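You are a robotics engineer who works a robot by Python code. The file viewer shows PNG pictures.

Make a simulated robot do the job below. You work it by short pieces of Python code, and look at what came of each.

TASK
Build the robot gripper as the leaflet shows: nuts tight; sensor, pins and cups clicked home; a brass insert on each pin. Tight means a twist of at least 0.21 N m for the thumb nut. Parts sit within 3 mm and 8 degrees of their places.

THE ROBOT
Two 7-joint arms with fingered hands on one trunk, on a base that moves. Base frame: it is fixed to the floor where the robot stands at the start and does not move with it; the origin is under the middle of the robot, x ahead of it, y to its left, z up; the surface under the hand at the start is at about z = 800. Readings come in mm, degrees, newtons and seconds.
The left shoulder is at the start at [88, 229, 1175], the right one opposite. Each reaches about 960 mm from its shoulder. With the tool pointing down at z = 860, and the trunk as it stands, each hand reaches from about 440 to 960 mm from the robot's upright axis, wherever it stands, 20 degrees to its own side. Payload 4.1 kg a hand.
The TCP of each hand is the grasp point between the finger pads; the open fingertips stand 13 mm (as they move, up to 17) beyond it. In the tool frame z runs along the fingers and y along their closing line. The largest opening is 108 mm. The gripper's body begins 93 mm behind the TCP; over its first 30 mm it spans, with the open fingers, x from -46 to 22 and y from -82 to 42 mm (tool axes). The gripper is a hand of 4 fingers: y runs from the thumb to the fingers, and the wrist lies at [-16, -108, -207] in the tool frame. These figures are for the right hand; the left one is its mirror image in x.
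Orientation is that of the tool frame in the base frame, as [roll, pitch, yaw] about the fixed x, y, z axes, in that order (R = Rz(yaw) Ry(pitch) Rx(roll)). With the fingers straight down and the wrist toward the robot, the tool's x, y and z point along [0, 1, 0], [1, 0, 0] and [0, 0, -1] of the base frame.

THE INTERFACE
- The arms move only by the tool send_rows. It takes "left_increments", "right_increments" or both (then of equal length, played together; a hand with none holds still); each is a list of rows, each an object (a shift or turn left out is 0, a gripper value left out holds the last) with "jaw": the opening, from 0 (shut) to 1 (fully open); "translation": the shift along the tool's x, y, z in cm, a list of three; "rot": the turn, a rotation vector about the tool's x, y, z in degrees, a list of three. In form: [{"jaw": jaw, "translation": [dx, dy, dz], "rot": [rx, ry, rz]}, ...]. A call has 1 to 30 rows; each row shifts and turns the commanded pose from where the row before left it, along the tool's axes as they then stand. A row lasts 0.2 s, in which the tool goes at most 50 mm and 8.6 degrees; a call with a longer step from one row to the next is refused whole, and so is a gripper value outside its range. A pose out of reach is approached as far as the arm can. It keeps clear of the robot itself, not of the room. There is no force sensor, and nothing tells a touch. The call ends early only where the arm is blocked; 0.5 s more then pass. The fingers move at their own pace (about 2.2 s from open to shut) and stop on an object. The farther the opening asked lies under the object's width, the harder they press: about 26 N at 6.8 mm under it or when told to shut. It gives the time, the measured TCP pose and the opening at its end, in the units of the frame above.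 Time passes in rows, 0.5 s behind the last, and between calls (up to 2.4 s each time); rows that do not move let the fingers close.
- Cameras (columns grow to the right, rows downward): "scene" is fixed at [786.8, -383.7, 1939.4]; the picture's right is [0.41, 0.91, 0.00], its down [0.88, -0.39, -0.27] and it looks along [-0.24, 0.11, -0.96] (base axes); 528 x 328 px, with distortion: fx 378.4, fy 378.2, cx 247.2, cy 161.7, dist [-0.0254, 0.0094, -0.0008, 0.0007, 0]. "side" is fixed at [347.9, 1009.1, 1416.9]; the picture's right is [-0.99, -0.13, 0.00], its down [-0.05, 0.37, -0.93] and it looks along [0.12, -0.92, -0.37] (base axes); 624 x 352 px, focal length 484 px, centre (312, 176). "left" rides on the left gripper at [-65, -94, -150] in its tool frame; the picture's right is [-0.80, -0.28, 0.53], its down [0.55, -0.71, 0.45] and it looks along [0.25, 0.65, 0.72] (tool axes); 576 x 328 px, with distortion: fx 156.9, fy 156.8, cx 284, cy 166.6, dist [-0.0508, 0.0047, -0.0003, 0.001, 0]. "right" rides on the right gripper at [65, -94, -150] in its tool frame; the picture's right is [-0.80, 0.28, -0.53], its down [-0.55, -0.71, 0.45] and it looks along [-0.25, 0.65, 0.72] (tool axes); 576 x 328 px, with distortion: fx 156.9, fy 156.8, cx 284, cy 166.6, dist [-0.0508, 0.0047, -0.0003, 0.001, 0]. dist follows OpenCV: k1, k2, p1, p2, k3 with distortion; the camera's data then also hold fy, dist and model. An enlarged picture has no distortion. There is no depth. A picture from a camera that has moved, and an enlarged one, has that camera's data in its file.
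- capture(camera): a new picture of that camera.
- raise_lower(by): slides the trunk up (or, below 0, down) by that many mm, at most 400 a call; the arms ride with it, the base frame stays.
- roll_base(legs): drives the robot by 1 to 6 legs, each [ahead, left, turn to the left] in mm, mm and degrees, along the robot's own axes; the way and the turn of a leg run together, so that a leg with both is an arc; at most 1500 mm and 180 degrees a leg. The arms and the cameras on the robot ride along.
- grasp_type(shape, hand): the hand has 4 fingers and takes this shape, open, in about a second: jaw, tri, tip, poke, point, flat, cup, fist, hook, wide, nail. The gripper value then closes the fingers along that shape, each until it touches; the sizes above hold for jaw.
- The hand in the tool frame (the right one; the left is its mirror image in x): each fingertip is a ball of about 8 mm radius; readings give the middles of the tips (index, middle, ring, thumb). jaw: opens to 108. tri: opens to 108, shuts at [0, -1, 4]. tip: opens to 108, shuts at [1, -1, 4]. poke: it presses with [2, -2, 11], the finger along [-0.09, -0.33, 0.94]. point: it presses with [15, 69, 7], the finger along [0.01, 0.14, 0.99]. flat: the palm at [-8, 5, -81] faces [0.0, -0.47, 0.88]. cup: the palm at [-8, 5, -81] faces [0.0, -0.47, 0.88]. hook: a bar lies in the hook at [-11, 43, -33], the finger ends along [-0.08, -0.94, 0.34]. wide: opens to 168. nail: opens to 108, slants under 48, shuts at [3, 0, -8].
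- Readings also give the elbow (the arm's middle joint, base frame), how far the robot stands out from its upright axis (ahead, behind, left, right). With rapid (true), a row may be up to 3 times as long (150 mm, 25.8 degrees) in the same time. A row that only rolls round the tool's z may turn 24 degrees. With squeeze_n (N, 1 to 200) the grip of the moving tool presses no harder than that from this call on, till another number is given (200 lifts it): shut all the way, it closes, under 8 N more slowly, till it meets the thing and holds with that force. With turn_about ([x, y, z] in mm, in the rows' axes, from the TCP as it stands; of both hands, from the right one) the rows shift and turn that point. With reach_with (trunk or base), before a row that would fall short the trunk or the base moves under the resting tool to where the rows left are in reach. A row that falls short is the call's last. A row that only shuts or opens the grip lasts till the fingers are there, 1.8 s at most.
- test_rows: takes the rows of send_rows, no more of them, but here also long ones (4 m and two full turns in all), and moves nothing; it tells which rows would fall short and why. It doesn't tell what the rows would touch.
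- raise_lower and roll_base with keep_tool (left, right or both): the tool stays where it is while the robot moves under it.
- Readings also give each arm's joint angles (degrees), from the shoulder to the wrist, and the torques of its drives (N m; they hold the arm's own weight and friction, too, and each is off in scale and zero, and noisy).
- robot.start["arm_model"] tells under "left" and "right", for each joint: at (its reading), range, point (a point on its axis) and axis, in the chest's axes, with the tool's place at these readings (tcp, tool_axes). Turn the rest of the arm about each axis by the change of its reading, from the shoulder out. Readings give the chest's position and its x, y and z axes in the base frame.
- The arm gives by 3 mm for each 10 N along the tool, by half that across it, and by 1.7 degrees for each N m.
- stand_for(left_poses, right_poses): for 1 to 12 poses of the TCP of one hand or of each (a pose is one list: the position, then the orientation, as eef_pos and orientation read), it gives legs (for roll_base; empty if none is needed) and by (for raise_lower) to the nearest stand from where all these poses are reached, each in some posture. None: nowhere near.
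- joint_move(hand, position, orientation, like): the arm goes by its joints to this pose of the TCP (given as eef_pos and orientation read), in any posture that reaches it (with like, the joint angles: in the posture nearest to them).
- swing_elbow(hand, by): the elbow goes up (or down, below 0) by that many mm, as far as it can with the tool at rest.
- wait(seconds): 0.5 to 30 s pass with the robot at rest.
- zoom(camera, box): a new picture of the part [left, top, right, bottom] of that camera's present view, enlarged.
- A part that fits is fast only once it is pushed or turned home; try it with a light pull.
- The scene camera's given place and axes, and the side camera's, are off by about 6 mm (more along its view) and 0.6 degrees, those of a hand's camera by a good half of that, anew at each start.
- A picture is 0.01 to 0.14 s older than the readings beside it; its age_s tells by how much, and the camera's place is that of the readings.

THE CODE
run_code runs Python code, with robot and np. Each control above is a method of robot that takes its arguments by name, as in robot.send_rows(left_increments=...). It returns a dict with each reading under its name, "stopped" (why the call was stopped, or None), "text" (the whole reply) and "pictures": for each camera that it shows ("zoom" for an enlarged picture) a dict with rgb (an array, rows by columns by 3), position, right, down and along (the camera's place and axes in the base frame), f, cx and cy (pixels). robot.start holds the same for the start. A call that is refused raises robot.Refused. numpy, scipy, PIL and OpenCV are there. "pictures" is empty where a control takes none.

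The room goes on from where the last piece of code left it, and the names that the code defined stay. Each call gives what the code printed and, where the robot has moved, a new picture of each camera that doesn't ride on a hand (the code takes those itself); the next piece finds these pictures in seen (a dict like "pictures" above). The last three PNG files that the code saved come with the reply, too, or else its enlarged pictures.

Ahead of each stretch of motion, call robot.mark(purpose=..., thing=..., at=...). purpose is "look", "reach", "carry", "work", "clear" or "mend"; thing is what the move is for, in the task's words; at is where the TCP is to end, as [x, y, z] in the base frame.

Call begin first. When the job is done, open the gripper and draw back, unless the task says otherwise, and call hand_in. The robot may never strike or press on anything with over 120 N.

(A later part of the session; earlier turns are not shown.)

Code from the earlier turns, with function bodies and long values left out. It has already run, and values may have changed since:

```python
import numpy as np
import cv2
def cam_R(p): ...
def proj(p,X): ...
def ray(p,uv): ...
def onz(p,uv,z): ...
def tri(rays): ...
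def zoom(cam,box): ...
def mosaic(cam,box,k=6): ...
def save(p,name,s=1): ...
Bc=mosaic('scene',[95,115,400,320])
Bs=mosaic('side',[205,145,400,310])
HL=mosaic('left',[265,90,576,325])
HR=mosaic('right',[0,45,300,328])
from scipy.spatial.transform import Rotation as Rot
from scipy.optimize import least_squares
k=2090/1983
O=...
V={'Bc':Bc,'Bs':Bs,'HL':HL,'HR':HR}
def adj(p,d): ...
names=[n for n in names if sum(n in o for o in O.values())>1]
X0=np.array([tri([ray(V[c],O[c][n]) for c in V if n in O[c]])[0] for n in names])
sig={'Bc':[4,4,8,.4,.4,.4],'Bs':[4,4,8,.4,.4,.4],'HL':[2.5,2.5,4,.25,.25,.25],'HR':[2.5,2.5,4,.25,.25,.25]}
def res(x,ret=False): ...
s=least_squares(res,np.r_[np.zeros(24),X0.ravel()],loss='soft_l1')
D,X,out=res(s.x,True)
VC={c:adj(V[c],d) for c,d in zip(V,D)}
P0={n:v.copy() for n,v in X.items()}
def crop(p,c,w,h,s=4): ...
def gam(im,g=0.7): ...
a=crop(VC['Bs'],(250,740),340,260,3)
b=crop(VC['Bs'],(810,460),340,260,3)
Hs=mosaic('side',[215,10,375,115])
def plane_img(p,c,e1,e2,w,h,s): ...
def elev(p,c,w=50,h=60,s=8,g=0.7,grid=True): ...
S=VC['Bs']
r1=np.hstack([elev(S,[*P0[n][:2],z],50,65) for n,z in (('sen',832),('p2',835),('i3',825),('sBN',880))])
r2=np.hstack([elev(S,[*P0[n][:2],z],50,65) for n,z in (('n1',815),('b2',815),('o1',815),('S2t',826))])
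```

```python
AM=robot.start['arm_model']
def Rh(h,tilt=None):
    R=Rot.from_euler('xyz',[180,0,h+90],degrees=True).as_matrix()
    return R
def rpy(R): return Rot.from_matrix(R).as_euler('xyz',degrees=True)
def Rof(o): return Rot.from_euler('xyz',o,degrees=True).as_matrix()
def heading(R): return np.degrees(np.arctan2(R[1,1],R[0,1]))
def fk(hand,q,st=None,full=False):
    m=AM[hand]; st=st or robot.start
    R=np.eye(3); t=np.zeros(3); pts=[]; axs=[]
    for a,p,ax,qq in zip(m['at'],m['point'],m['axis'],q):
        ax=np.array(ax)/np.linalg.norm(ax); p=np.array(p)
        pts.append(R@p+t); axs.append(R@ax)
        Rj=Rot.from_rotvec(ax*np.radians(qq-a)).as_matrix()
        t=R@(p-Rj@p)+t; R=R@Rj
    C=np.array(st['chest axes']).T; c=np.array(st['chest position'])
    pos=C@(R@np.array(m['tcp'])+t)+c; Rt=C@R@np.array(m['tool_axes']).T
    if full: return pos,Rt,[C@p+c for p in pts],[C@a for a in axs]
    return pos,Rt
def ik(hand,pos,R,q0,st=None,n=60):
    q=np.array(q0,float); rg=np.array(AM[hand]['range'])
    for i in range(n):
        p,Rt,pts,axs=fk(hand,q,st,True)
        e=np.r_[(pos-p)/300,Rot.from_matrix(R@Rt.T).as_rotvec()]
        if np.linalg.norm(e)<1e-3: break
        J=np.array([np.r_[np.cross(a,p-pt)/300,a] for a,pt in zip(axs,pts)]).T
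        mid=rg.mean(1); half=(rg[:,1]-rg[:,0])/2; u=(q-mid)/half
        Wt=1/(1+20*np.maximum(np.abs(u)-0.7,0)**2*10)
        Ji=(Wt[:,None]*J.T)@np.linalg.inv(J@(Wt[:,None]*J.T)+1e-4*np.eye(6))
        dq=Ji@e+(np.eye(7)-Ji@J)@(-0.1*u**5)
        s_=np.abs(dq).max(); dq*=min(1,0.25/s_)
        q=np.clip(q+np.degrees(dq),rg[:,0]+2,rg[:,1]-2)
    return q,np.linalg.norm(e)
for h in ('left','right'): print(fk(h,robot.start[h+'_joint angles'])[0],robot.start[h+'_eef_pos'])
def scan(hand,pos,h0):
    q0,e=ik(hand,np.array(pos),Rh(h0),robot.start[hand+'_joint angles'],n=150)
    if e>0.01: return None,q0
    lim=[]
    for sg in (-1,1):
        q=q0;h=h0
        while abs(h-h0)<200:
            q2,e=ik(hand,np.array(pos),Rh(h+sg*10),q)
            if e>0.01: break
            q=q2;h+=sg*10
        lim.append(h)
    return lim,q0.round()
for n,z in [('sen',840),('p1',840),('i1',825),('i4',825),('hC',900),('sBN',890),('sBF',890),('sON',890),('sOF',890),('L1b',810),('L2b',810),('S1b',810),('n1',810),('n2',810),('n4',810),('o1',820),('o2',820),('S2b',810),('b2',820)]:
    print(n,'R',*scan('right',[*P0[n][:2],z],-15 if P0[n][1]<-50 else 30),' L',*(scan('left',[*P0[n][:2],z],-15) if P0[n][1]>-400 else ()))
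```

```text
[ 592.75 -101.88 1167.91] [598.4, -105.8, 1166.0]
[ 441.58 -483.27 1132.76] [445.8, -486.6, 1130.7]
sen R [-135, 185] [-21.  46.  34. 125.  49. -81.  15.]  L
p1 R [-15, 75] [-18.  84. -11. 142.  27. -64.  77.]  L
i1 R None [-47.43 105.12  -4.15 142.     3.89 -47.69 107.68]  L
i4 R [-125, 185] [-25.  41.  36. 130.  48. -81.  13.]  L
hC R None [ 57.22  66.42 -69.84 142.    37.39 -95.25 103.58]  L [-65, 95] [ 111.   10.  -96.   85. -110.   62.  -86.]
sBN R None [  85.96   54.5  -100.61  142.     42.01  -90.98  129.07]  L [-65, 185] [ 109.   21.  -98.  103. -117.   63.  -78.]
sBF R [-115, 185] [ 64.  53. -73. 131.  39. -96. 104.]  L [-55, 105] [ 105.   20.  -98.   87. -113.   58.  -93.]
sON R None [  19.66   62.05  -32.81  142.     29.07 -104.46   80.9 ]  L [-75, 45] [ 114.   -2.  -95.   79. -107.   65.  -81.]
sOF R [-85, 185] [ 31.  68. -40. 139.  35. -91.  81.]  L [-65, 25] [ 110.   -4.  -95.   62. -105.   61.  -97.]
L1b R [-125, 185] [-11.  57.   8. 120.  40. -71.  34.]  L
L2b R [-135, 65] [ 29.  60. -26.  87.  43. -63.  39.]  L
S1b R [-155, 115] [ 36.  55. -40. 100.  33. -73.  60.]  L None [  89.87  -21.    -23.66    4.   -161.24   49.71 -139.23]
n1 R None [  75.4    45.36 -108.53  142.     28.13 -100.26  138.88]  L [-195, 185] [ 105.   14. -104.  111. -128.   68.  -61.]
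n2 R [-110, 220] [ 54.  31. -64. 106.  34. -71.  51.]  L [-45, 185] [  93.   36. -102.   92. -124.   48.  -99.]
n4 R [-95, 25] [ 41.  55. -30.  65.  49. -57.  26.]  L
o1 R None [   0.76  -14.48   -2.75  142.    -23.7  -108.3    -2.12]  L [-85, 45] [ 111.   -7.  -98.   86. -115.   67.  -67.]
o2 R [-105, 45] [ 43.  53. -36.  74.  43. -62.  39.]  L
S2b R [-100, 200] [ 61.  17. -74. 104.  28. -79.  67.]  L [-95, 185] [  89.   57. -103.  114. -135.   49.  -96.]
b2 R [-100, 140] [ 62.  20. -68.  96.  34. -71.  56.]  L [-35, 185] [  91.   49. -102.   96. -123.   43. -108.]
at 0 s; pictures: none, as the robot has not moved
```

```python
def rotm(a,t):
    K=np.array([[0,-a[2],a[1]],[a[2],0,-a[0]],[-a[1],a[0],0]]); return np.eye(3)+np.sin(t)*K+(1-np.cos(t))*K@K
AMn={h:dict(at=np.array(m['at']),pt=np.array(m['point']),ax=np.array([np.array(a)/np.linalg.norm(a) for a in m['axis']]),tcp=np.array(m['tcp']),T=np.array(m['tool_axes']).T) for h,m in AM.items()}
def fk(hand,q,st=None,full=False):
    m=AMn[hand]; st=st or robot.start
    R=np.eye(3); t=np.zeros(3); pts=[]; axs=[]
    for a,p,ax,qq in zip(m['at'],m['pt'],m['ax'],q):
        pts.append(R@p+t); axs.append(R@ax)
        Rj=rotm(ax,np.radians(qq-a)); t=R@(p-Rj@p)+t; R=R@Rj
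    C=np.array(st['chest axes']).T; c=np.array(st['chest position'])
    pos=C@(R@m['tcp']+t)+c; Rt=C@R@m['T']
    if full: return pos,Rt,np.array(pts)@C.T+c,np.array(axs)@C.T
    return pos,Rt
def ik(hand,pos,R,q0,st=None,n=60):
    q=np.array(q0,float); rg=np.array(AM[hand]['range']); mid=rg.mean(1); half=(rg[:,1]-rg[:,0])/2
    for i in range(n):
        p,Rt,pts,axs=fk(hand,q,st,True)
        e=np.r_[(pos-p)/300,cv2.Rodrigues(R@Rt.T)[0].ravel()]
        if np.linalg.norm(e)<2e-3: break
        J=np.hstack([np.cross(axs,p-pts)/300,axs]).T
        u=(q-mid)/half
        Wt=1/(1+200*np.maximum(np.abs(u)-0.7,0)**2)
        Ji=(Wt[:,None]*J.T)@np.linalg.inv(J@(Wt[:,None]*J.T)+1e-4*np.eye(6))
        dq=Ji@e+(np.eye(7)-Ji@J)@(-0.1*u**5)
        s_=np.abs(dq).max(); dq*=min(1,0.25/s_)
        q=np.clip(q+np.degrees(dq),rg[:,0]+2,rg[:,1]-2)
    return q,np.linalg.norm(e)
def scan(hand,pos,h0,st):
    q0,e=ik(hand,np.array(pos),Rh(h0),robot.start[hand+'_joint angles'],st,n=100)
    if e>0.01: return None,q0.round()
    lim=[]
    for sg in (-1,1):
        q=q0;h=h0
        while abs(h-h0)<120:
            q2,e=ik(hand,np.array(pos),Rh(h+sg*15),q,st,30)
            if e>0.01: break
            q=q2;h+=sg*15
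        lim.append(h)
    return lim,q0.round()
for dx,dz in ((0,200),(0,280),(-80,200)):
    st={'chest axes':robot.start['chest axes'],'chest position':np.array(robot.start['chest position'])+[dx,0,dz]}
    print(dx,dz)
    for n,z in [('sen',840),('p1',840),('i1',825),('i1',930),('hC',900),('hON',960),('sBN',890),('sBN',960),('sBF',890),('sON',890),('sOF',890),('L2b',810),('S1b',810),('n1',810),('n4',810),('o1',820),('o2',820),('S2b',810),('b2',820)]:
        print(n,'R',*scan('right',[*P0[n][:2],z],-15 if P0[n][1]<-50 else 30,st),' L',*(scan('left',[*P0[n][:2],z],-15,st) if P0[n][1]>-320 else ()))
```

```text
0 200
sen R [-135, 105] [-21.  34.  18. 106.  36. -57.   4.]  L
p1 R [-135, 105] [-18.  39. -12. 119.   9. -61.  42.]  L
i1 R [-135, 105] [-26.  32.  -7. 122.   7. -58.  35.]  L
i1 R [-135, 105] [-27.  44.  -4. 137.  14. -70.  44.]  L
hC R [-75, 105] [ 21.  45. -57. 122.   4. -87.  84.]  L [-60, 45] [  94.   -3. -108.   72. -126.   55.  -77.]
hON R [-60, 105] [ 19.  52. -54. 136.   8. -94.  84.]  L [-75, 45] [ 101.   -4. -104.   79. -121.   61.  -74.]
sBN R [-60, 105] [ 32.  38. -73. 120.   4. -95.  96.]  L [-135, 105] [  92.    7. -111.   90. -136.   58.  -67.]
sBN R [-60, 105] [  45.   44.  -79.  130.   15. -101.  106.]  L [-135, 105] [  99.   12. -107.   97. -130.   61.  -70.]
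sBF R [-90, 105] [ 34.  37. -65. 110.   9. -87.  89.]  L [-60, 75] [  90.    7. -109.   74. -130.   50.  -83.]
sON R [-105, 105] [  2.  48. -43. 128.  -0. -80.  73.]  L [-75, 15] [  91.  -14. -104.   65. -127.   61.  -78.]
sOF R [-135, 105] [ 11.  48. -42. 118.   8. -76.  71.]  L [-60, 0] [  86.  -16. -100.   45. -124.   54.  -96.]
L2b R [-90, 30] [ 26.  42. -27.  61.  32. -42.  30.]  L
S1b R [-105, 60] [ 27.  37. -39.  75.  17. -52.  55.]  L
n1 R [-90, 105] [ 17.  31. -72. 114. -12. -90.  93.]  L [-135, 105] [  86.   -1. -120.   91. -145.   62.  -53.]
n4 R None [ 51.  42. -75.  27.  87. -22.  14.]  L
o1 R [-120, 105] [-10.  39. -43. 123. -14. -72.  70.]  L [-105, 0] [  82.  -17. -108.   67. -137.   65.  -70.]
o2 R [-60, 0] [ 40.  36. -37.  43.  37. -38.  30.]  L
S2b R [-60, 135] [ 44.   9. -79.  79.  11. -58.  63.]  L [-105, 105] [  56.   46.  -88.   96. -155.   47. -104.]
b2 R [-60, 105] [ 48.  10. -73.  71.  20. -50.  53.]  L [-105, 105] [  75.   34. -108.   78. -144.   34.  -94.]
0 280
sen R [-135, 105] [-18.  32.  14.  94.  35. -46.  -0.]  L
p1 R [-135, 105] [-17.  31. -12. 106.   4. -50.  38.]  L
i1 R [-135, 105] [-24.  25.  -8. 108.   3. -47.  31.]  L
i1 R [-135, 105] [-26.  34.  -6. 126.   8. -61.  36.]  L
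hC R [-120, 105] [ 14.  38. -54. 110.  -4. -77.  79.]  L [-60, 30] [  84.   -9. -112.   62. -132.   51.  -78.]
hON R [-105, 105] [ 11.  45. -52. 125.  -2. -84.  79.]  L [-135, 30] [  92.   -9. -108.   71. -128.   58.  -73.]
sBN R [-105, 105] [ 22.  32. -68. 107.  -6. -84.  90.]  L [-135, 90] [  85.    1. -117.   80. -142.   54.  -64.]
sBN R [-60, 105] [ 30.  37. -72. 119.   2. -94.  95.]  L [-135, 105] [  91.    7. -112.   89. -137.   58.  -67.]
sBF R [-135, 105] [ 27.  31. -63.  98.   0. -77.  86.]  L [-105, 45] [  82.    1. -113.   63. -134.   45.  -82.]
sON R [-135, 105] [ -3.  39. -40. 116.  -7. -69.  69.]  L [-60, -15] [  78.  -18. -105.   53. -136.   58.  -82.]
sOF R [-135, 105] [  7.  40. -40. 106.   1. -66.  67.]  L None [  72.  -21.  -93.   29. -138.   49. -105.]
L2b R [-75, 0] [ 32.  34. -30.  38.  37. -28.  21.]  L
S1b R [-90, 45] [ 27.  29. -38.  57.  12. -40.  53.]  L
n1 R [-120, 105] [  9.  25. -67.  98. -19. -76.  91.]  L [-120, 90] [  77.   -5. -125.   79. -150.   57.  -53.]
n4 R None [ 46.  36. -74.  25.  81. -11.  17.]  L
o1 R [-135, 105] [-14.  30. -38. 108. -19. -59.  66.]  L [-75, -15] [  67.  -21. -110.   53. -147.   60.  -75.]
o2 R None [ 52.  29. -99.  20.  96. -11.  27.]  L
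S2b R [-30, 105] [ 38.   2. -78.  62.   5. -46.  61.]  L [-105, 105] [  39.   40.  -71.   83. -160.   42. -120.]
b2 R [-30, 75] [ 44.   3. -74.  52.  16. -38.  51.]  L [-90, 75] [  67.   27. -108.   65. -148.   28.  -93.]
-80 200
sen R [-135, 105] [-12.  42.   8.  98.  35. -54.  13.]  L
p1 R [-135, 105] [ -5.  43. -19. 109.  12. -61.  48.]  L
i1 R [-135, 105] [-14.  39. -14. 114.   9. -59.  43.]  L
i1 R [-135, 105] [-13.  51. -12. 128.  17. -71.  50.]  L
hC R [-90, 105] [ 29.  43. -56. 110.  11. -81.  80.]  L [-45, 30] [  89.   -2. -106.   57. -121.   48.  -94.]
hON R [-75, 105] [ 28.  51. -54. 125.  15. -88.  83.]  L [-60, 45] [  97.   -2. -103.   67. -118.   54.  -88.]
sBN R [-90, 105] [ 36.  35. -68. 109.   9. -88.  91.]  L [-120, 75] [  89.   10. -109.   77. -131.   49.  -82.]
sBN R [-75, 105] [ 46.  41. -71. 118.  19. -93.  97.]  L [-60, 105] [  95.   15. -105.   84. -126.   53.  -85.]
sBF R [-105, 105] [ 40.  33. -62.  96.  14. -79.  83.]  L [-45, 45] [  85.    6. -105.   56. -121.   42. -103.]
sON R [-120, 105] [ 14.  48. -45. 118.   7. -78.  73.]  L [-60, 0] [  88.  -13. -102.   51. -123.   54.  -92.]
sOF R [-135, 105] [ 22.  46. -44. 106.  14. -72.  69.]  L None [  79.  -21.  -82.   19. -130.   47. -122.]
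L2b R [-45, -15] [ 55.  35. -80.  19.  92. -22.  12.]  L
S1b R [-60, 30] [ 40.  31. -44.  51.  24. -43.  49.]  L
n1 R [-105, 105] [ 25.  30. -69. 105.  -4. -84.  92.]  L [-120, 90] [  84.    4. -117.   80. -142.   52.  -66.]
n4 R None [ 49.  38. -70.  30.  84. -22.  14.]  L
o1 R [-120, 105] [  3.  40. -45. 115.  -6. -73.  72.]  L [-60, 0] [  81.  -15. -107.   56. -133.   56.  -81.]
o2 R None [ 56.  30. -82.  19.  93. -23.  16.]  L
S2b R [-30, 90] [ 50.   4. -76.  63.  20. -48.  55.]  L [-105, 105] [  71.   39. -105.   79. -145.   32.  -99.]
b2 R [-15, 60] [ 56.   3. -72.  47.  33. -39.  41.]  L [-15, 75] [  74.   28. -109.   55. -117.   22. -121.]
at 0 s; pictures: none, as the robot has not moved
```

```python
robot.mark(purpose="reach",thing="sensor",at=[377,-620,842])
r=robot.raise_lower(by=200,keep_tool="right"); print(r['text'])
r=robot.grasp_type(shape="tri",hand="right"); print(r['text'])
ST=r
Hs=mosaic('side',[295,25,385,100]); 
Hr=mosaic('right',[230,100,400,290],k=4)
save(gam(Hs['rgb']),'a.png',1.5); save(gam(Hr['rgb']),'b.png')
```

```text
t: 3.6
left_eef_pos: [597.6, -107.5, 1365.2]
left_orientation: [-180.0, -0.2, 90.2]
left_width: 107.5
left_shape: jaw
left_fingertips: [[-8.9, 60.9, 4.9], [10.2, 60.7, 4.2], [27.7, 61.8, 0.1], [7.2, -60.9, 1.9]]
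left_joint angles: [123.3, 32.4, -87.1, 80.0, -89.1, 78.4, -105.2]
left_joint torques: [29.13, 7.66, 10.1, -5.42, 0.13, -0.16, 0.06]
left_elbow: [402.1, 232.9, 1594.9]
right_eef_pos: [445.8, -486.6, 1130.2]
right_orientation: [-179.8, -0.1, 90.1]
right_width: 107.6
right_shape: jaw
right_fingertips: [[8.6, 60.7, 3.6], [-9.4, 62.3, 4.2], [-27.7, 62.4, 0.4], [-7.1, -61.4, 1.6]]
right_joint angles: [-14.9, 67.5, 22.5, 137.9, 60.0, -79.2, 32.9]
right_joint torques: [5.3, 15.7, 6.58, 2.26, -1.12, 0.72, -0.02]
right_elbow: [31.0, -599.8, 1210.0]
trunk travel left (down, up): [-850.0, 90.0]
robot x, y, heading: [-0.1, 2.1, 0.1]
stands out: [679.0, 289.0, 311.0, 682.0]
chest position: [4.3, -1.9, 1342.7]
chest axes: [[1.0, 0.0, -0.003], [0.0, 1.0, 0.0022], [0.003, -0.0022, 1.0]]
t: 4.5
left_eef_pos: [597.5, -107.6, 1365.5]
left_orientation: [-180.0, -0.2, 90.2]
left_width: 107.5
left_shape: jaw
left_fingertips: [[-8.9, 60.9, 4.9], [10.2, 60.7, 4.2], [27.7, 61.8, 0.1], [7.2, -60.9, 1.9]]
left_joint angles: [123.4, 32.4, -87.1, 80.0, -89.1, 78.4, -105.2]
left_joint torques: [28.02, 7.24, 9.69, -5.28, 0.09, -0.27, 0.02]
left_elbow: [402.1, 232.9, 1594.9]
right_eef_pos: [445.8, -486.7, 1130.6]
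right_orientation: [-179.8, -0.1, 90.1]
right_width: 105.3
right_shape: tri
right_fingertips: [[10.3, 61.1, 3.7], [-9.4, 62.3, 4.2], [-26.7, -7.7, -54.6], [-7.1, -61.4, 1.6]]
right_joint angles: [-14.9, 67.6, 22.5, 137.9, 60.0, -79.2, 33.0]
right_joint torques: [4.76, 15.7, 6.27, 2.14, -1.16, 0.81, -0.01]
right_elbow: [31.0, -599.8, 1210.0]
trunk travel left (down, up): [-850.0, 90.0]
robot x, y, heading: [-0.1, 2.1, 0.1]
stands out: [679.0, 289.0, 310.0, 682.0]
chest position: [4.3, -1.9, 1342.7]
chest axes: [[1.0, 0.0, -0.003], [0.0, 1.0, 0.0023], [0.003, -0.0023, 1.0]]
at 5 s; pictures: scene, side, a.png, b.png
```

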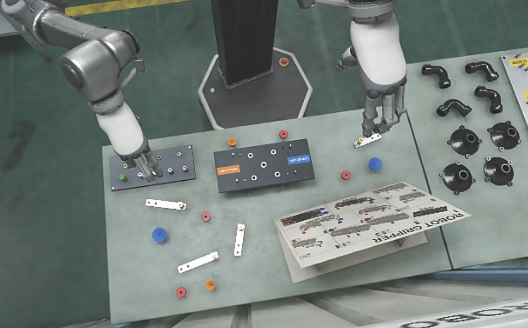

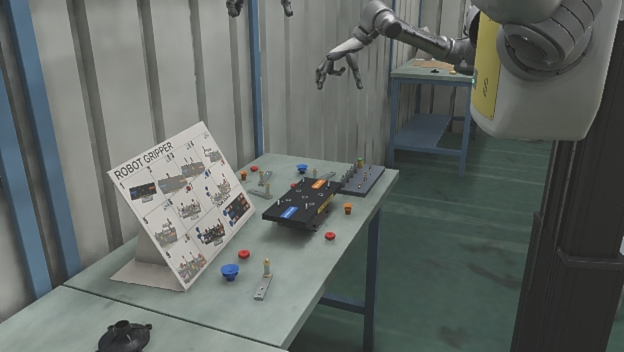

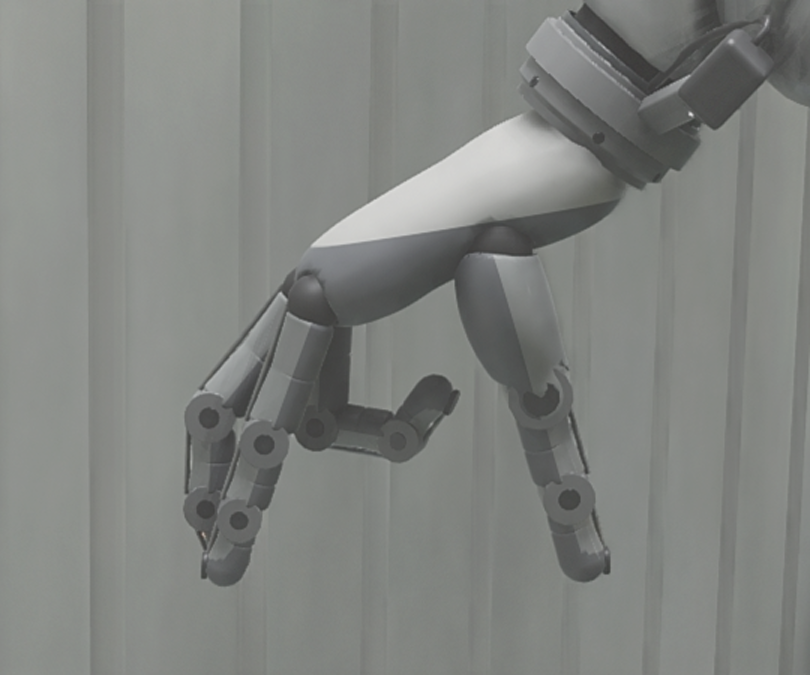

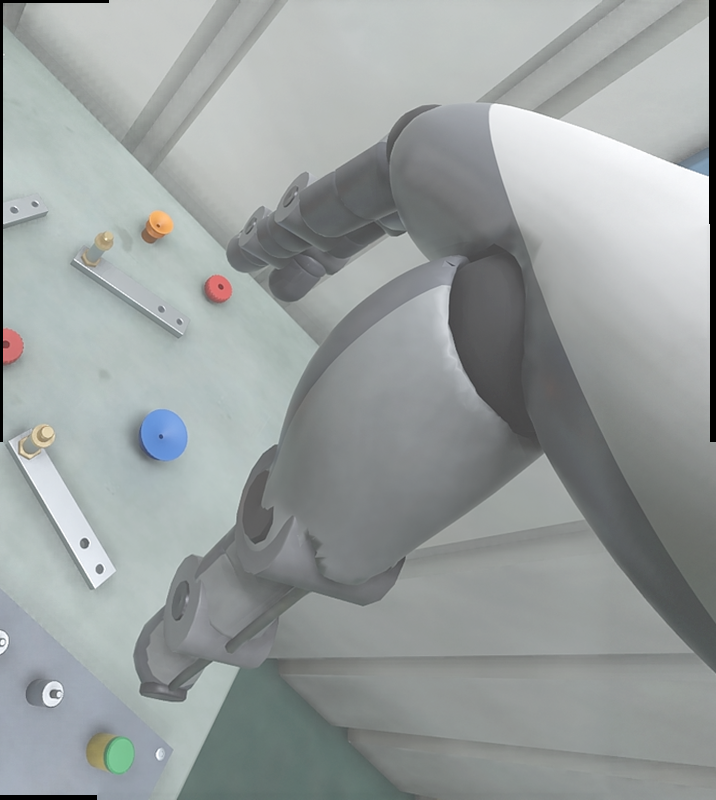

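```python
ST=robot.wait(seconds=0.5) if False else ST
CMD={'p':np.array(ST['right_eef_pos'],float),'R':Rof(ST['right_orientation']),'jaw':1.0}
LOG=[]
def meas(st=None):
    st=st or ST; return np.array(st['right_eef_pos'],float),Rof(st['right_orientation'])
def show(tag=''):
    p,R=meas(); dR=np.degrees(Rot.from_matrix(R@CMD['R'].T).as_rotvec())
    print(tag,'t',ST['t'],'pos',p,'h %.1f'%heading(R),'err',p-CMD['p'],'rerr',dR,'w',ST['right_width'],'stopped',ST['stopped'])
def rows_from(poses,jaws=None):
    p,R=CMD['p'],CMD['R']; rows=[]
    for i,(pn,Rn) in enumerate(poses):
        row={'translation':[float(v) for v in R.T@(pn-p)/10],'rot':[float(v) for v in np.degrees(Rot.from_matrix(R.T@Rn).as_rotvec())]}
        if jaws is not None and jaws[i] is not None: row['jaw']=float(jaws[i])
        rows.append(row); p,R=pn,Rn
    return rows
def send(poses,jaws=None,quiet=False,**kw):
    global ST
    for i in range(0,len(poses),30):
        ps=poses[i:i+30]; js=None if jaws is None else jaws[i:i+30]
        rows=rows_from(ps,js)
        ST=robot.send_rows(right_increments=rows,**kw); LOG.append((ps[-1],ST))
        CMD['p'],CMD['R']=np.array(ps[-1][0],float),ps[-1][1]
        if js is not None:
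            for j in js:
                if j is not None: CMD['jaw']=j
        if ST['stopped']:
            print('STOPPED',ST['text']); raise RuntimeError('stopped')
    if not quiet: show()
    return ST
def plan(wps,v=42.,w=8.,blend=25.,vend=8.,acc=14.,v0=None):
    """wps: list of (pos,R or heading or None); corners rounded; returns poses, one for each row"""
    P=[CMD['p']]+[np.array(a[0],float) for a in wps]; Rs=[CMD['R']]
    for a in wps: Rs.append(Rs[-1] if a[1] is None else (Rh(a[1]) if np.isscalar(a[1]) else a[1]))
    rv=[np.zeros(3)]
    for i in range(1,len(Rs)):
        d=np.degrees(Rot.from_matrix(Rs[i]@Rs[0].T).as_rotvec()); rv.append(d)
    Q=[np.r_[p,r*v/w] for p,r in zip(P,rv)]
    L=lambda d:max(np.linalg.norm(d[:3]),np.linalg.norm(d[3:]))
    pts=[Q[0]]
    for i in range(1,len(Q)-1):
        a,b=Q[i-1]-Q[i],Q[i+1]-Q[i]; bl=blend[i-1] if hasattr(blend,'__len__') else blend
        ra=min(bl,L(a)*0.5)/max(L(a),1e-9); rb=min(bl,L(b)*0.5)/max(L(b),1e-9)
        for t in np.linspace(0,1,12): pts.append(Q[i]+a*ra*(1-t)**2+b*rb*t*t)
    pts.append(Q[-1]); pts=np.array(pts)
    s=np.r_[0,np.cumsum([L(d) for d in np.diff(pts,axis=0)])]; tot=s[-1]
    v0=vend if v0 is None else v0
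    n=1
    while True:
        st=np.array([min(v,v0+acc*i,vend+acc*(n-1-i)) for i in range(n)])
        if st.sum()>=tot: break
        n+=1
    ss=np.cumsum(st)/st.sum()*tot
    out=[]
    for x in ss:
        q=np.array([np.interp(x,s,pts[:,j]) for j in range(6)])
        out.append((q[:3],Rot.from_rotvec(np.radians(q[3:]*w/v)).as_matrix()@Rs[0]))
    return out
def go(wps,jaw=None,jaw_at=0,test=False,kw={},**k):
    ps=plan(wps,**k); js=[None]*len(ps)
    if jaw is not None: js[min(jaw_at,len(ps)-1)]=jaw
    if test:
        r=robot.test_rows(right_increments=rows_from(ps[:30],js[:30])); print(len(ps),r['text']); return
    return send(ps,js,**kw)
def grip(jaw,**kw):
    global ST
    ST=robot.send_rows(right_increments=[{'jaw':float(jaw)}],**kw); CMD['jaw']=jaw; show('grip'); print('  tips',ST['right_fingertips'])
def tips(st=None):
    st=st or ST; p,R=meas(st); return np.array(st['right_fingertips'])@R.T+p
tg=np.array([377,-620,885.])
go([(tg+[0,0,50],-15),(tg,-15)],jaw=0.36,test=True)
```

```text
10 every row is in reach
right fingertips at the last pose, as now bent (base frame): [[438.0, -626.0, 882.0], [434.0, -645.0, 882.0], [363.0, -643.0, 941.0], [316.0, -610.0, 884.0]]
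at 5 s; pictures: scene, side
```

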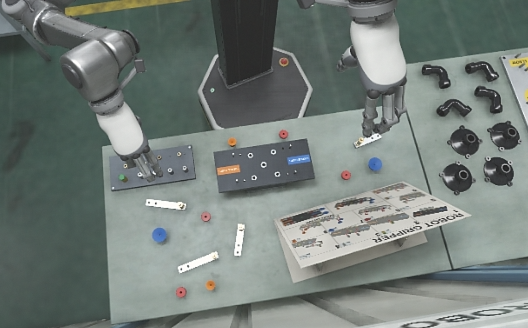

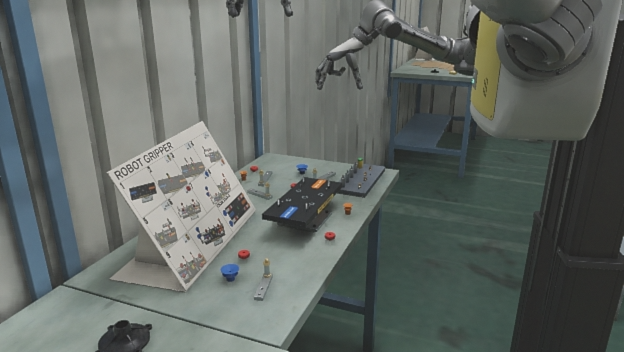

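```python
robot.mark(purpose="reach",thing="sensor",at=[377,-620,840])
go([(tg+[0,0,50],-15),(tg,-15)],jaw=0.36)
print(ST['text'])
def hand(box=[0,60,400,328],k=6):
    p=mosaic('right',box,k); p['tcp'],p['R']=meas(); p['tips']=np.array(ST['right_fingertips']); p['cam']='right'; return p
H1=hand([0,20,400,328]); S1=mosaic('side',[320,115,400,200]); 
save(H1,'a.png',0.7); save(gam(S1['rgb']),'b.png',2)
```

```text
t 7.6 pos [ 376.8 -619.2  886.4] h -14.8 err [-0.2  0.8  1.4] rerr [-0.15 -0.17  0.2 ] w 39.1 stopped None
t: 7.6
left_eef_pos: [597.4, -107.6, 1365.7]
left_orientation: [-180.0, -0.2, 90.2]
left_width: 107.5
left_shape: jaw
left_fingertips: [[-8.9, 60.9, 4.9], [10.2, 60.7, 4.2], [27.7, 61.8, 0.1], [7.2, -60.9, 1.9]]
left_joint angles: [123.3, 32.4, -87.1, 79.9, -89.1, 78.4, -105.3]
left_joint torques: [28.11, 7.11, 9.68, -5.08, 0.1, -0.28, 0.06]
left_elbow: [402.1, 232.9, 1594.9]
right_eef_pos: [376.8, -619.2, 886.4]
right_orientation: [179.8, 0.1, 75.2]
right_width: 39.1
right_shape: tri
right_fingertips: [[8.7, 26.9, 3.9], [-10.2, 27.5, 3.8], [-27.5, -6.1, -60.3], [-1.7, -27.7, 3.1]]
right_joint angles: [-26.8, 45.0, 14.8, 112.9, 38.2, -54.4, 16.6]
right_joint torques: [0.86, 14.18, 6.38, 4.69, -1.0, 0.85, -0.06]
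right_elbow: [-63.9, -509.2, 1098.4]
right joints allow a turn about the tool's z of: [230.0, -210.0]
trunk travel left (down, up): [-850.0, 90.0]
robot x, y, heading: [-0.1, 2.1, 0.1]
stands out: [679.0, 289.0, 310.0, 675.0]
chest position: [4.3, -3.0, 1342.8]
chest axes: [[1.0, 0.0, -0.0026], [0.0, 1.0, 0.0022], [0.0026, -0.0022, 1.0]]
at 8 s; pictures: scene, side, a.png, b.png
```

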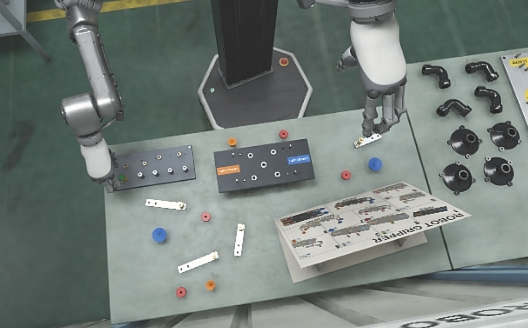

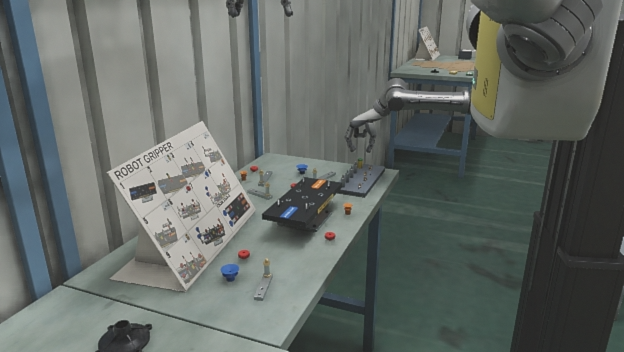

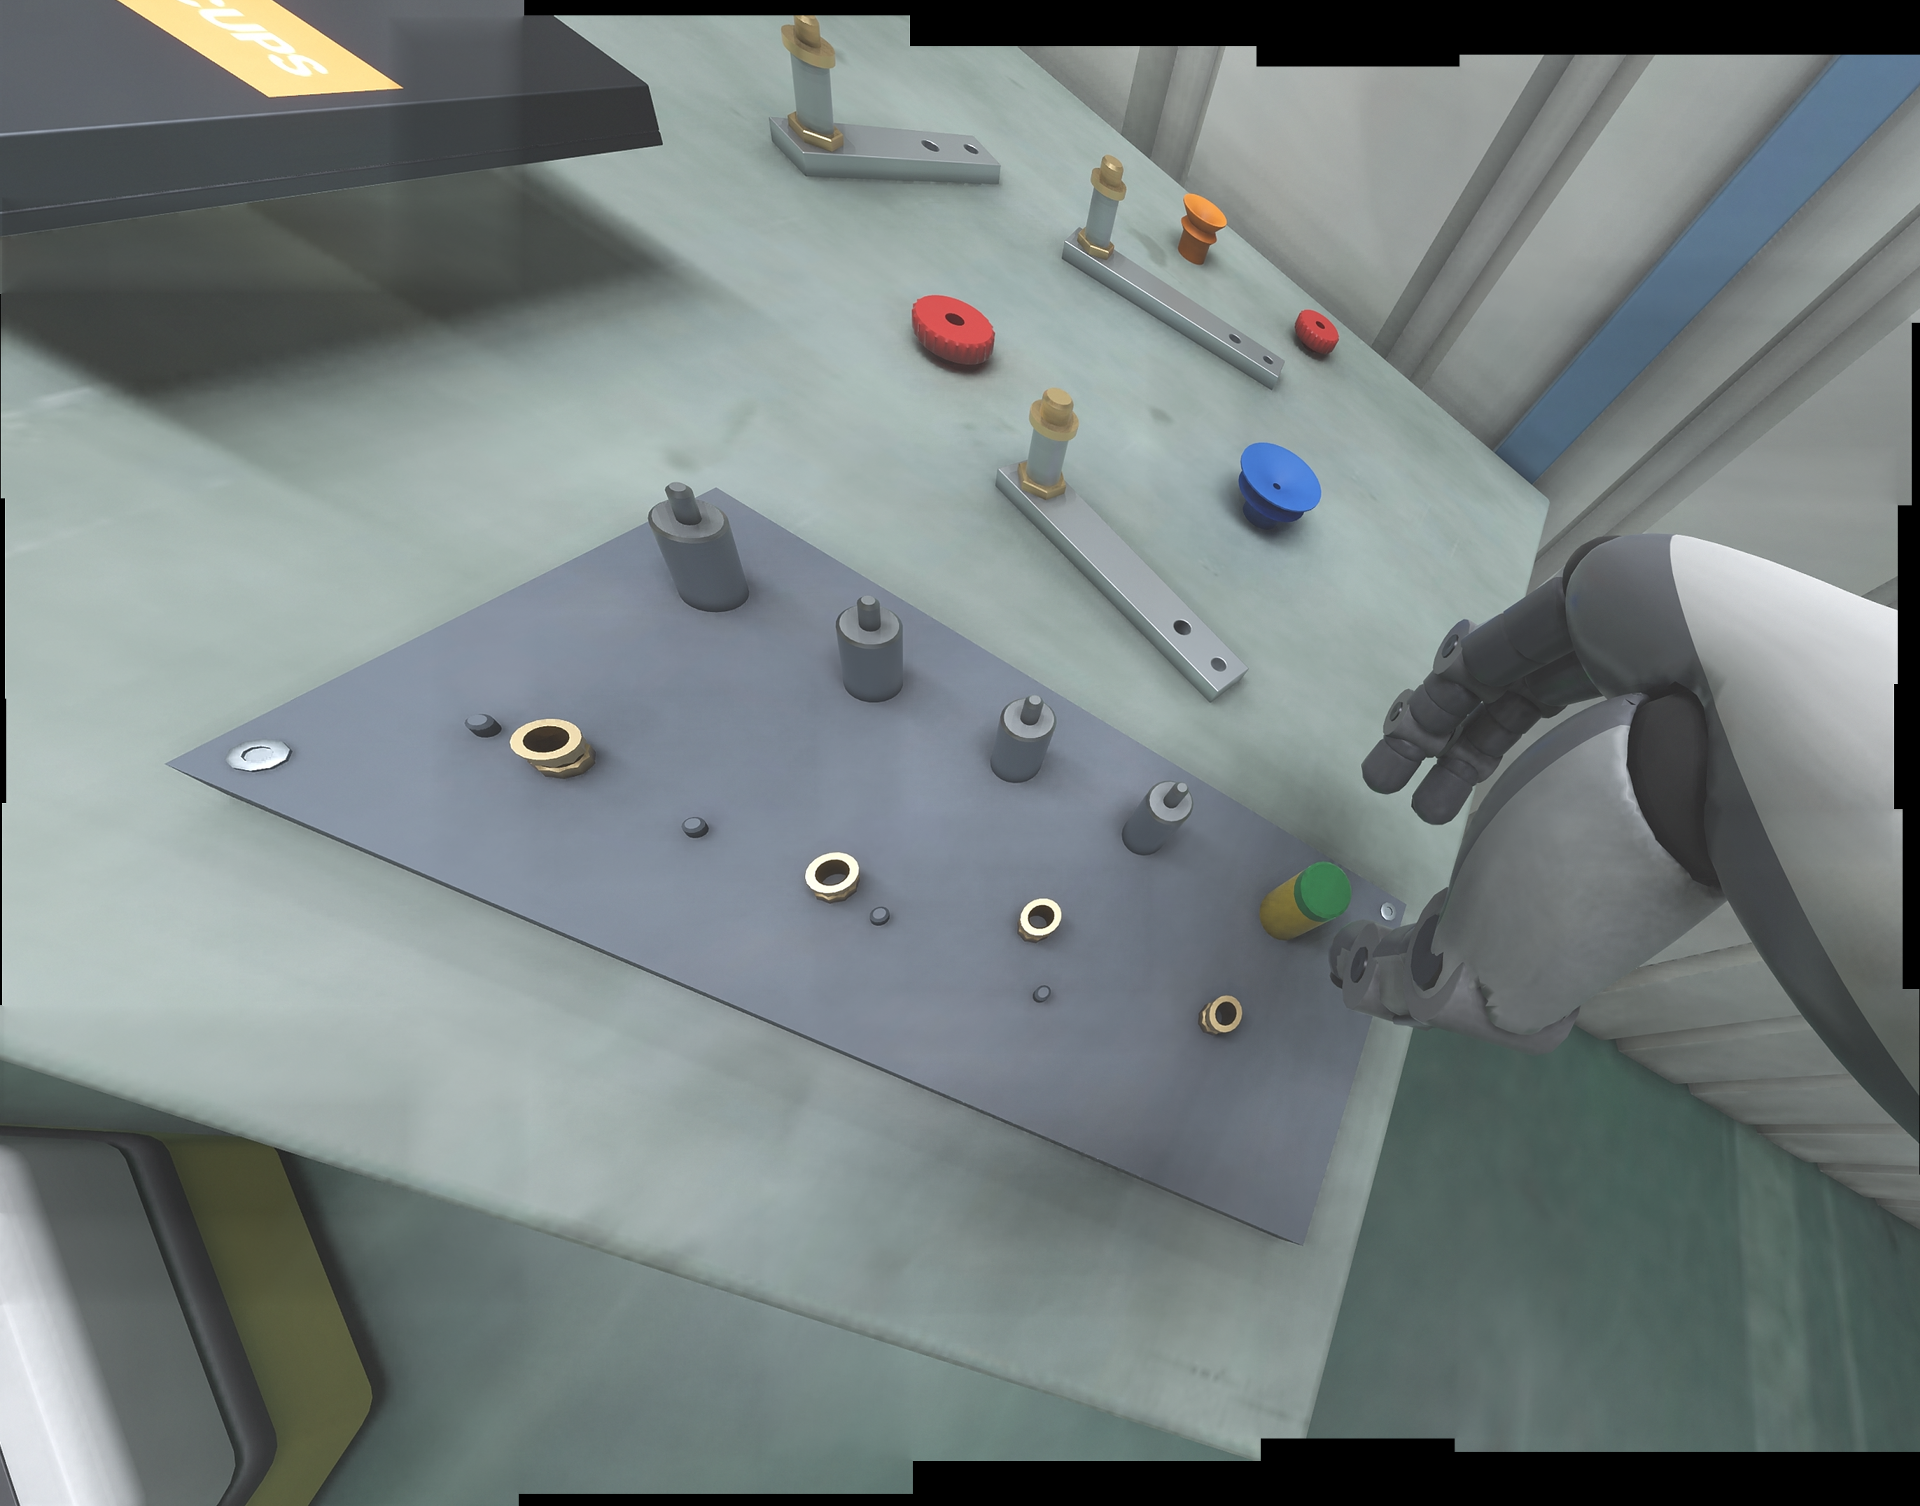

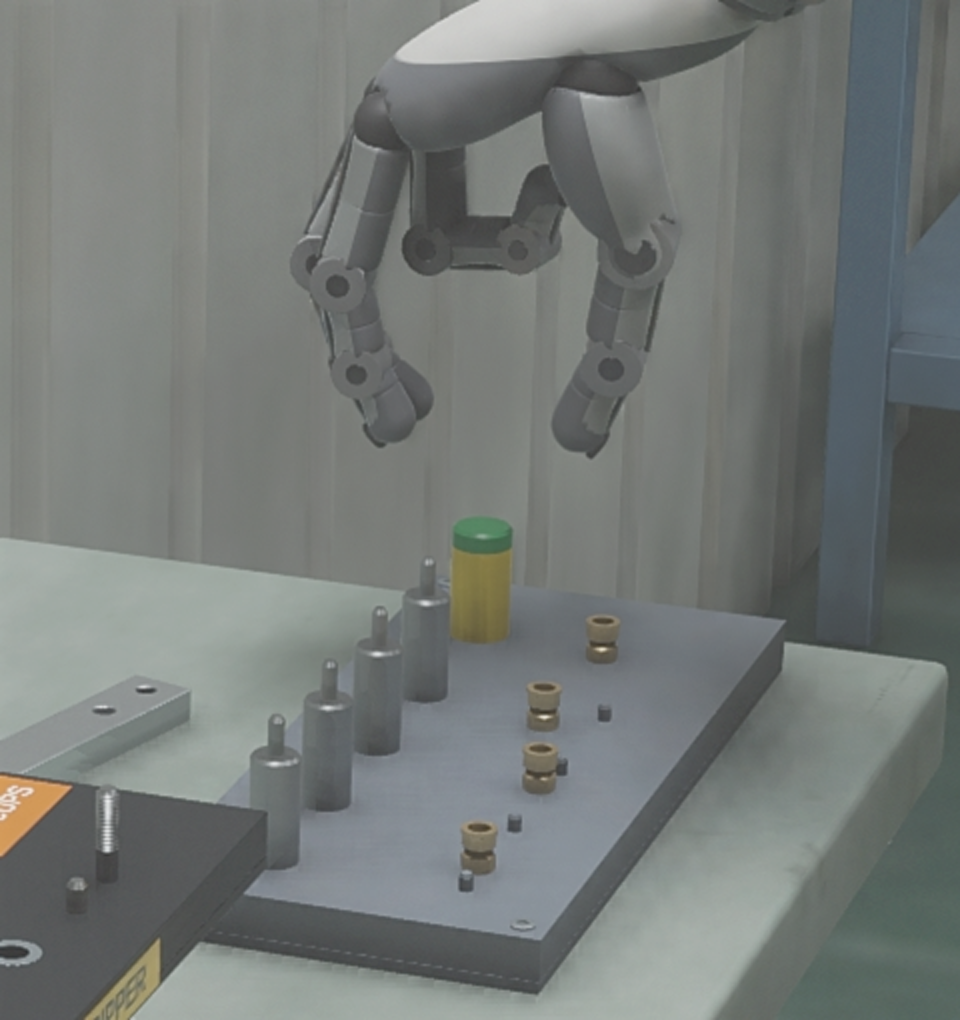

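```python
from scipy.ndimage import map_coordinates, gaussian_filter
from scipy.optimize import minimize
print(H1['rgb'].shape)
C1=mosaic('scene',[95,115,400,320])
def fitcircle(p,c,r,search=2.0,dr=0.0,s=10,arc=None,vis=False):
    c=np.asarray(c,float); w=2*(r+search+dr+2)
    uv=proj(p,c); 
    if (c-p['position'])@p['along']<10 or not(5<uv[0]<p['rgb'].shape[1]-5 and 5<uv[1]<p['rgb'].shape[0]-5): return None
    im=plane_img(p,c,[1.,0,0],[0,1.,0],w,w,s); n=im.shape[0]
    f=np.sqrt(im.astype(np.float32)+5)*8
    f=cv2.GaussianBlur(f,(0,0),s*0.15)
    gx=cv2.Sobel(f,cv2.CV_32F,1,0)/8*s; gy=cv2.Sobel(f,cv2.CV_32F,0,1)/8*s
    th=np.linspace(0,2*np.pi,72,endpoint=False) if arc is None else np.radians(np.linspace(arc[0],arc[1],48))
    cs,sn=np.cos(th),np.sin(th)
    def sc(x):
        x=np.atleast_2d(x)
        U=((x[:,0:1]+x[:,2:3]*cs+w/2)*s-.5).astype(np.float32); Vv=((x[:,1:2]+x[:,2:3]*sn+w/2)*s-.5).astype(np.float32)
        a=np.stack([map_coordinates(gx[...,k],[Vv,U],order=1) for k in range(3)],-1); b=np.stack([map_coordinates(gy[...,k],[Vv,U],order=1) for k in range(3)],-1)
        g=np.linalg.norm(a*cs[:,None]+b*sn[:,None],axis=-1); t=np.linalg.norm(-a*sn[:,None]+b*cs[:,None],axis=-1)
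        return np.sqrt(np.maximum(g-0.5*t,0)+1).mean(1)
    g=np.arange(-search,search+1e-6,0.25); rs=np.arange(r-dr,r+dr+1e-6,0.25)
    G=np.array(np.meshgrid(g,g,rs)).reshape(3,-1).T; v=sc(G); x=G[v.argmax()]
    for stp in (0.1,0.03):
        g=np.arange(-3,4)*stp; G=x+np.array(np.meshgrid(g,g,g[1:-1])).reshape(3,-1).T; v=sc(G); x=G[v.argmax()]
    cc=c+[x[0],x[1],0]
    out=dict(c=cc,r=x[2],score=v.max(),uv=proj(p,cc))
    if vis:
        im=im.copy(); cv2.circle(im,(int(((x[0]+w/2)*s-.5)*16),int(((x[1]+w/2)*s-.5)*16)),int(x[2]*s*16),(0,255,0),1,cv2.LINE_AA,4); out['im']=im
    return out
FE={n:(P0[n].copy(),7.0) for n in ('hBN','hBF','hON','hOF')}; FE['hC']=(P0['hC'].copy(),8.0)
for n in ('n1','n2','n3','n4'): FE[n]=(P0[n].copy(),3.2)
for n in ('L1','L2','S1','S2'): FE[n+'a']=(P0[n+'a'].copy(),3.2); FE[n+'b']=(P0[n+'b'].copy(),3.6)
for n in ('i1','i2','i3','i4'): FE[n]=(P0[n].copy(),4.7)
FE['sen']=(P0['sen'].copy(),8.4)
for n in ('b1','b2'): FE[n+'r']=(P0[n]+[0,0,7],21.)
for n in ('o1','o2'): FE[n+'r']=(P0[n]+[0,0,7],13.)
for n in ('p1','p2','p3','p4'): FE[n+'s']=(np.r_[P0[n][:2],845],6.2)
VV={'Bc':VC['Bc'],'C1':adj(C1,D[0]),'Bs':VC['Bs'],'HL':VC['HL'],'HR':VC['HR'],'H1':adj(H1,D[3])}
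FIT={}; rowsim=[]
for cn,p in VV.items():
    ims=[]
    for n,(c,r_) in FE.items():
        f=fitcircle(p,c,r_,2.0,0.5,vis=True)
        if f is None: ims.append(np.zeros((64,64,3),np.uint8)); continue
        FIT[cn,n]=f; t=cv2.resize(f['im'],(64,64),interpolation=cv2.INTER_AREA); cv2.putText(t,n,(0,9),0,0.35,(255,255,0),1); ims.append(t)
    rowsim.append(np.hstack(ims))
save(np.vstack(rowsim),'a.png')
for n in FE: print(n,' | '.join('%s %5.2f %5.2f r%.2f s%.1f'%(cn,*(FIT[cn,n]['c']-FE[n][0])[:2],FIT[cn,n]['r'],FIT[cn,n]['score']) for cn in VV if (cn,n) in FIT))
```

```text
(2152, 2743, 3)
hBN Bc -0.22 -0.07 r7.28 s11.2 | C1 -0.22 -0.07 r7.28 s11.1 | Bs  0.15 -0.28 r7.32 s6.4 | HL  0.25  0.00 r7.25 s10.6 | HR  0.18  0.07 r7.22 s11.4
hBF Bc -0.15  0.15 r7.25 s11.4 | C1 -0.15  0.15 r7.25 s11.4 | Bs  0.35 -0.43 r7.35 s6.4 | HL  0.22  0.07 r7.29 s10.0 | HR  0.22  0.22 r7.25 s10.0
hON Bc -0.25 -0.07 r7.31 s11.1 | C1 -0.25 -0.07 r7.31 s10.9 | Bs  0.21 -0.53 r7.28 s6.6 | HL  0.15 -0.03 r7.25 s10.3 | HR  0.13  0.10 r7.22 s11.9
hOF Bc -0.15  0.03 r7.25 s11.1 | C1 -0.15  0.03 r7.25 s11.1 | Bs  0.35 -0.41 r7.35 s6.3 | HL  0.28 -0.07 r7.28 s10.4 | HR  0.18  0.15 r7.22 s10.4
hC Bc -0.12  0.03 r8.25 s11.1 | C1 -0.12  0.03 r8.25 s11.0 | Bs  0.38 -0.53 r8.35 s6.5 | HL  0.25  0.07 r8.28 s10.5 | HR  0.25  0.15 r8.22 s10.8
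n1 Bc -0.15 -0.10 r3.23 s9.5 | C1 -0.15 -0.10 r3.23 s9.5 | Bs  0.06 -0.28 r3.17 s6.9 | HL  0.13  0.12 r3.23 s8.4 | HR  0.06  0.15 r3.30 s10.6
n2 Bc -0.03  0.10 r3.27 s9.1 | C1 -0.03  0.10 r3.27 s9.2 | Bs  0.21 -0.28 r3.20 s7.0 | HL  0.04  0.10 r3.13 s6.7 | HR  0.07  0.07 r3.27 s7.7
n3 Bc -0.10 -0.25 r3.27 s10.4 | C1 -0.10 -0.25 r3.24 s10.8 | Bs  0.78  0.03 r2.57 s4.5 | HL  0.15 -0.07 r3.23 s8.0 | HR  0.10  0.18 r3.27 s7.7 | H1 -0.07 -0.47 r2.70 s2.2
n4 Bc -0.18 -0.03 r3.27 s9.7 | C1 -0.18 -0.03 r3.27 s9.7 | Bs -0.19  0.97 r3.17 s5.3 | HL  0.18  0.04 r3.20 s6.4 | HR  0.32  0.07 r3.23 s6.5 | H1  1.07  1.50 r2.64 s1.9
L1a Bc -0.03 -0.12 r3.23 s10.6 | C1 -0.03 -0.13 r3.23 s10.2 | Bs  0.50  0.10 r3.05 s4.9 | HR  0.03  0.22 r3.17 s9.9 | H1  2.39  1.79 r3.44 s6.5
L1b Bc -0.04 -0.22 r3.63 s10.3 | C1 -0.04 -0.19 r3.63 s9.8 | Bs  0.23  0.68 r3.20 s4.5 | HR  0.10  0.12 r3.57 s10.1 | H1  2.39  1.68 r3.33 s5.8
L2a Bc -0.25 -0.10 r3.24 s11.4 | C1 -0.25 -0.10 r3.24 s11.4 | Bs -0.73  1.11 r2.44 s4.5 | HL -0.10  0.18 r3.05 s6.4 | HR  0.00  0.15 r3.02 s6.2 | H1 -0.57  0.32 r3.45 s3.0
L2b Bc -0.18 -0.15 r3.67 s11.8 | C1 -0.18 -0.15 r3.67 s11.8 | Bs -0.63  1.22 r2.90 s4.3 | HL  0.06  0.12 r3.50 s6.4 | HR  0.12  0.10 r3.42 s6.4 | H1 -1.28  1.44 r3.85 s3.0
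S1a Bc -0.15 -0.18 r3.27 s11.6 | C1 -0.15 -0.18 r3.27 s11.6 | Bs -0.09  0.75 r2.80 s5.2 | HL  0.10  0.10 r3.10 s6.9 | HR -0.06 -0.03 r3.02 s6.9 | H1  1.82 -0.85 r3.87 s2.5
S1b Bc -0.25 -0.18 r3.67 s11.2 | C1 -0.25 -0.18 r3.67 s11.3 | Bs -0.56  0.85 r2.84 s5.0 | HL -0.03  0.15 r3.50 s7.1 | HR -0.22  0.15 r3.48 s6.8 | H1  1.94 -1.47 r3.57 s2.8
S2a Bc -0.10 -0.03 r3.20 s11.1 | C1 -0.10 -0.03 r3.20 s11.0 | Bs  0.07  0.19 r3.05 s8.1 | HL  0.07  0.25 r3.10 s8.1 | HR -0.18 -0.40 r3.16 s7.7
S2b Bc  0.03 -0.10 r3.57 s11.0 | C1  0.03 -0.10 r3.57 s11.0 | Bs  0.15  0.18 r3.45 s7.4 | HL  0.15  0.12 r3.50 s8.0 | HR -0.10 -0.47 r3.57 s7.6
i1 Bc -0.15 -0.29 r5.13 s10.4 | C1 -0.15 -0.29 r5.13 s9.8 | Bs -0.03  0.50 r3.94 s4.2 | HR  0.10  0.10 r5.13 s11.5 | H1  1.73  2.20 r4.17 s8.1
i2 Bc  0.03 -0.32 r5.10 s10.5 | C1  0.03 -0.32 r5.10 s10.1 | Bs  0.13  0.82 r3.94 s3.8 | HR  0.13  0.03 r5.16 s11.3 | H1  1.05  1.63 r4.17 s8.5
i3 Bc  0.38  0.04 r3.94 s3.1 | C1 -0.37 -0.43 r5.10 s10.6 | Bs -0.10  0.28 r3.94 s4.2 | HR -0.10 -0.12 r5.13 s10.9 | H1  1.60  1.75 r5.08 s12.5
i4 Bc -0.22 -0.75 r4.95 s7.1 | C1 -0.22 -0.53 r5.02 s8.7 | Bs  0.31 -0.08 r3.94 s3.8 | HR  0.03 -0.25 r5.10 s10.8 | H1  1.68  1.03 r5.05 s10.3
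sen Bc -0.69 -0.50 r7.97 s6.3 | C1 -0.47 -0.22 r9.03 s3.8 | Bs  0.14 -0.71 r8.83 s3.1 | HR -0.06 -0.10 r9.00 s5.1 | H1  2.02  0.93 r9.07 s4.9
b1r Bc -0.10 -0.28 r21.00 s6.3 | C1 -0.10 -0.28 r21.00 s6.4 | Bs -0.12  1.80 r21.32 s4.4 | HL  0.11  0.07 r21.03 s6.3 | HR -0.04  0.13 r21.00 s5.4 | H1  2.33  1.76 r20.76 s3.9
b2r Bc -0.18  0.25 r21.00 s5.4 | C1 -0.15  0.28 r21.00 s5.4 | Bs  0.15 -0.10 r20.93 s5.4 | HL  1.96 -0.07 r21.50 s1.6 | HR -0.18 -0.03 r20.93 s5.9
o1r Bc -0.13 -0.18 r13.03 s6.2 | C1 -0.10 -0.18 r13.00 s6.3 | Bs  0.13  0.11 r13.07 s4.9 | HL  0.12  0.03 r13.03 s6.7 | HR -0.03  0.00 r12.97 s7.1
o2r Bc  0.09 -0.12 r12.97 s6.6 | C1  0.09 -0.12 r12.97 s6.6 | Bs -0.15  1.18 r12.68 s4.2 | HL  0.28  0.04 r13.03 s5.0 | HR  0.28  0.13 r12.96 s4.8 | H1  2.39  2.39 r12.24 s3.1
p1s Bc -0.72 -0.35 r6.30 s11.5 | C1 -0.68 -0.32 r6.33 s11.1 | Bs  0.08 -0.35 r6.90 s3.4 | HR  0.03  0.03 r6.30 s11.3 | H1  2.16  2.39 r6.71 s3.1
p2s Bc -0.72 -0.35 r6.27 s11.3 | C1 -0.72 -0.35 r6.30 s11.3 | Bs  0.37  0.62 r6.55 s3.1 | HR -0.13 -0.18 r6.30 s11.5 | H1  2.39  2.23 r6.84 s4.2
p3s Bc -0.47 -0.75 r6.10 s6.2 | C1 -0.47 -0.50 r6.30 s11.2 | Bs  0.72  0.40 r6.63 s3.1 | HR  0.15 -0.38 r6.27 s11.1 | H1  2.36  2.09 r5.96 s5.5
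p4s Bc -0.09 -0.86 r5.44 s3.7 | C1 -0.53 -0.53 r6.30 s11.0 | Bs  0.93  1.64 r6.39 s2.9 | HR  0.00 -0.43 r6.27 s10.7 | H1  2.39  1.32 r6.21 s7.6
at 8 s; pictures: a.png
```

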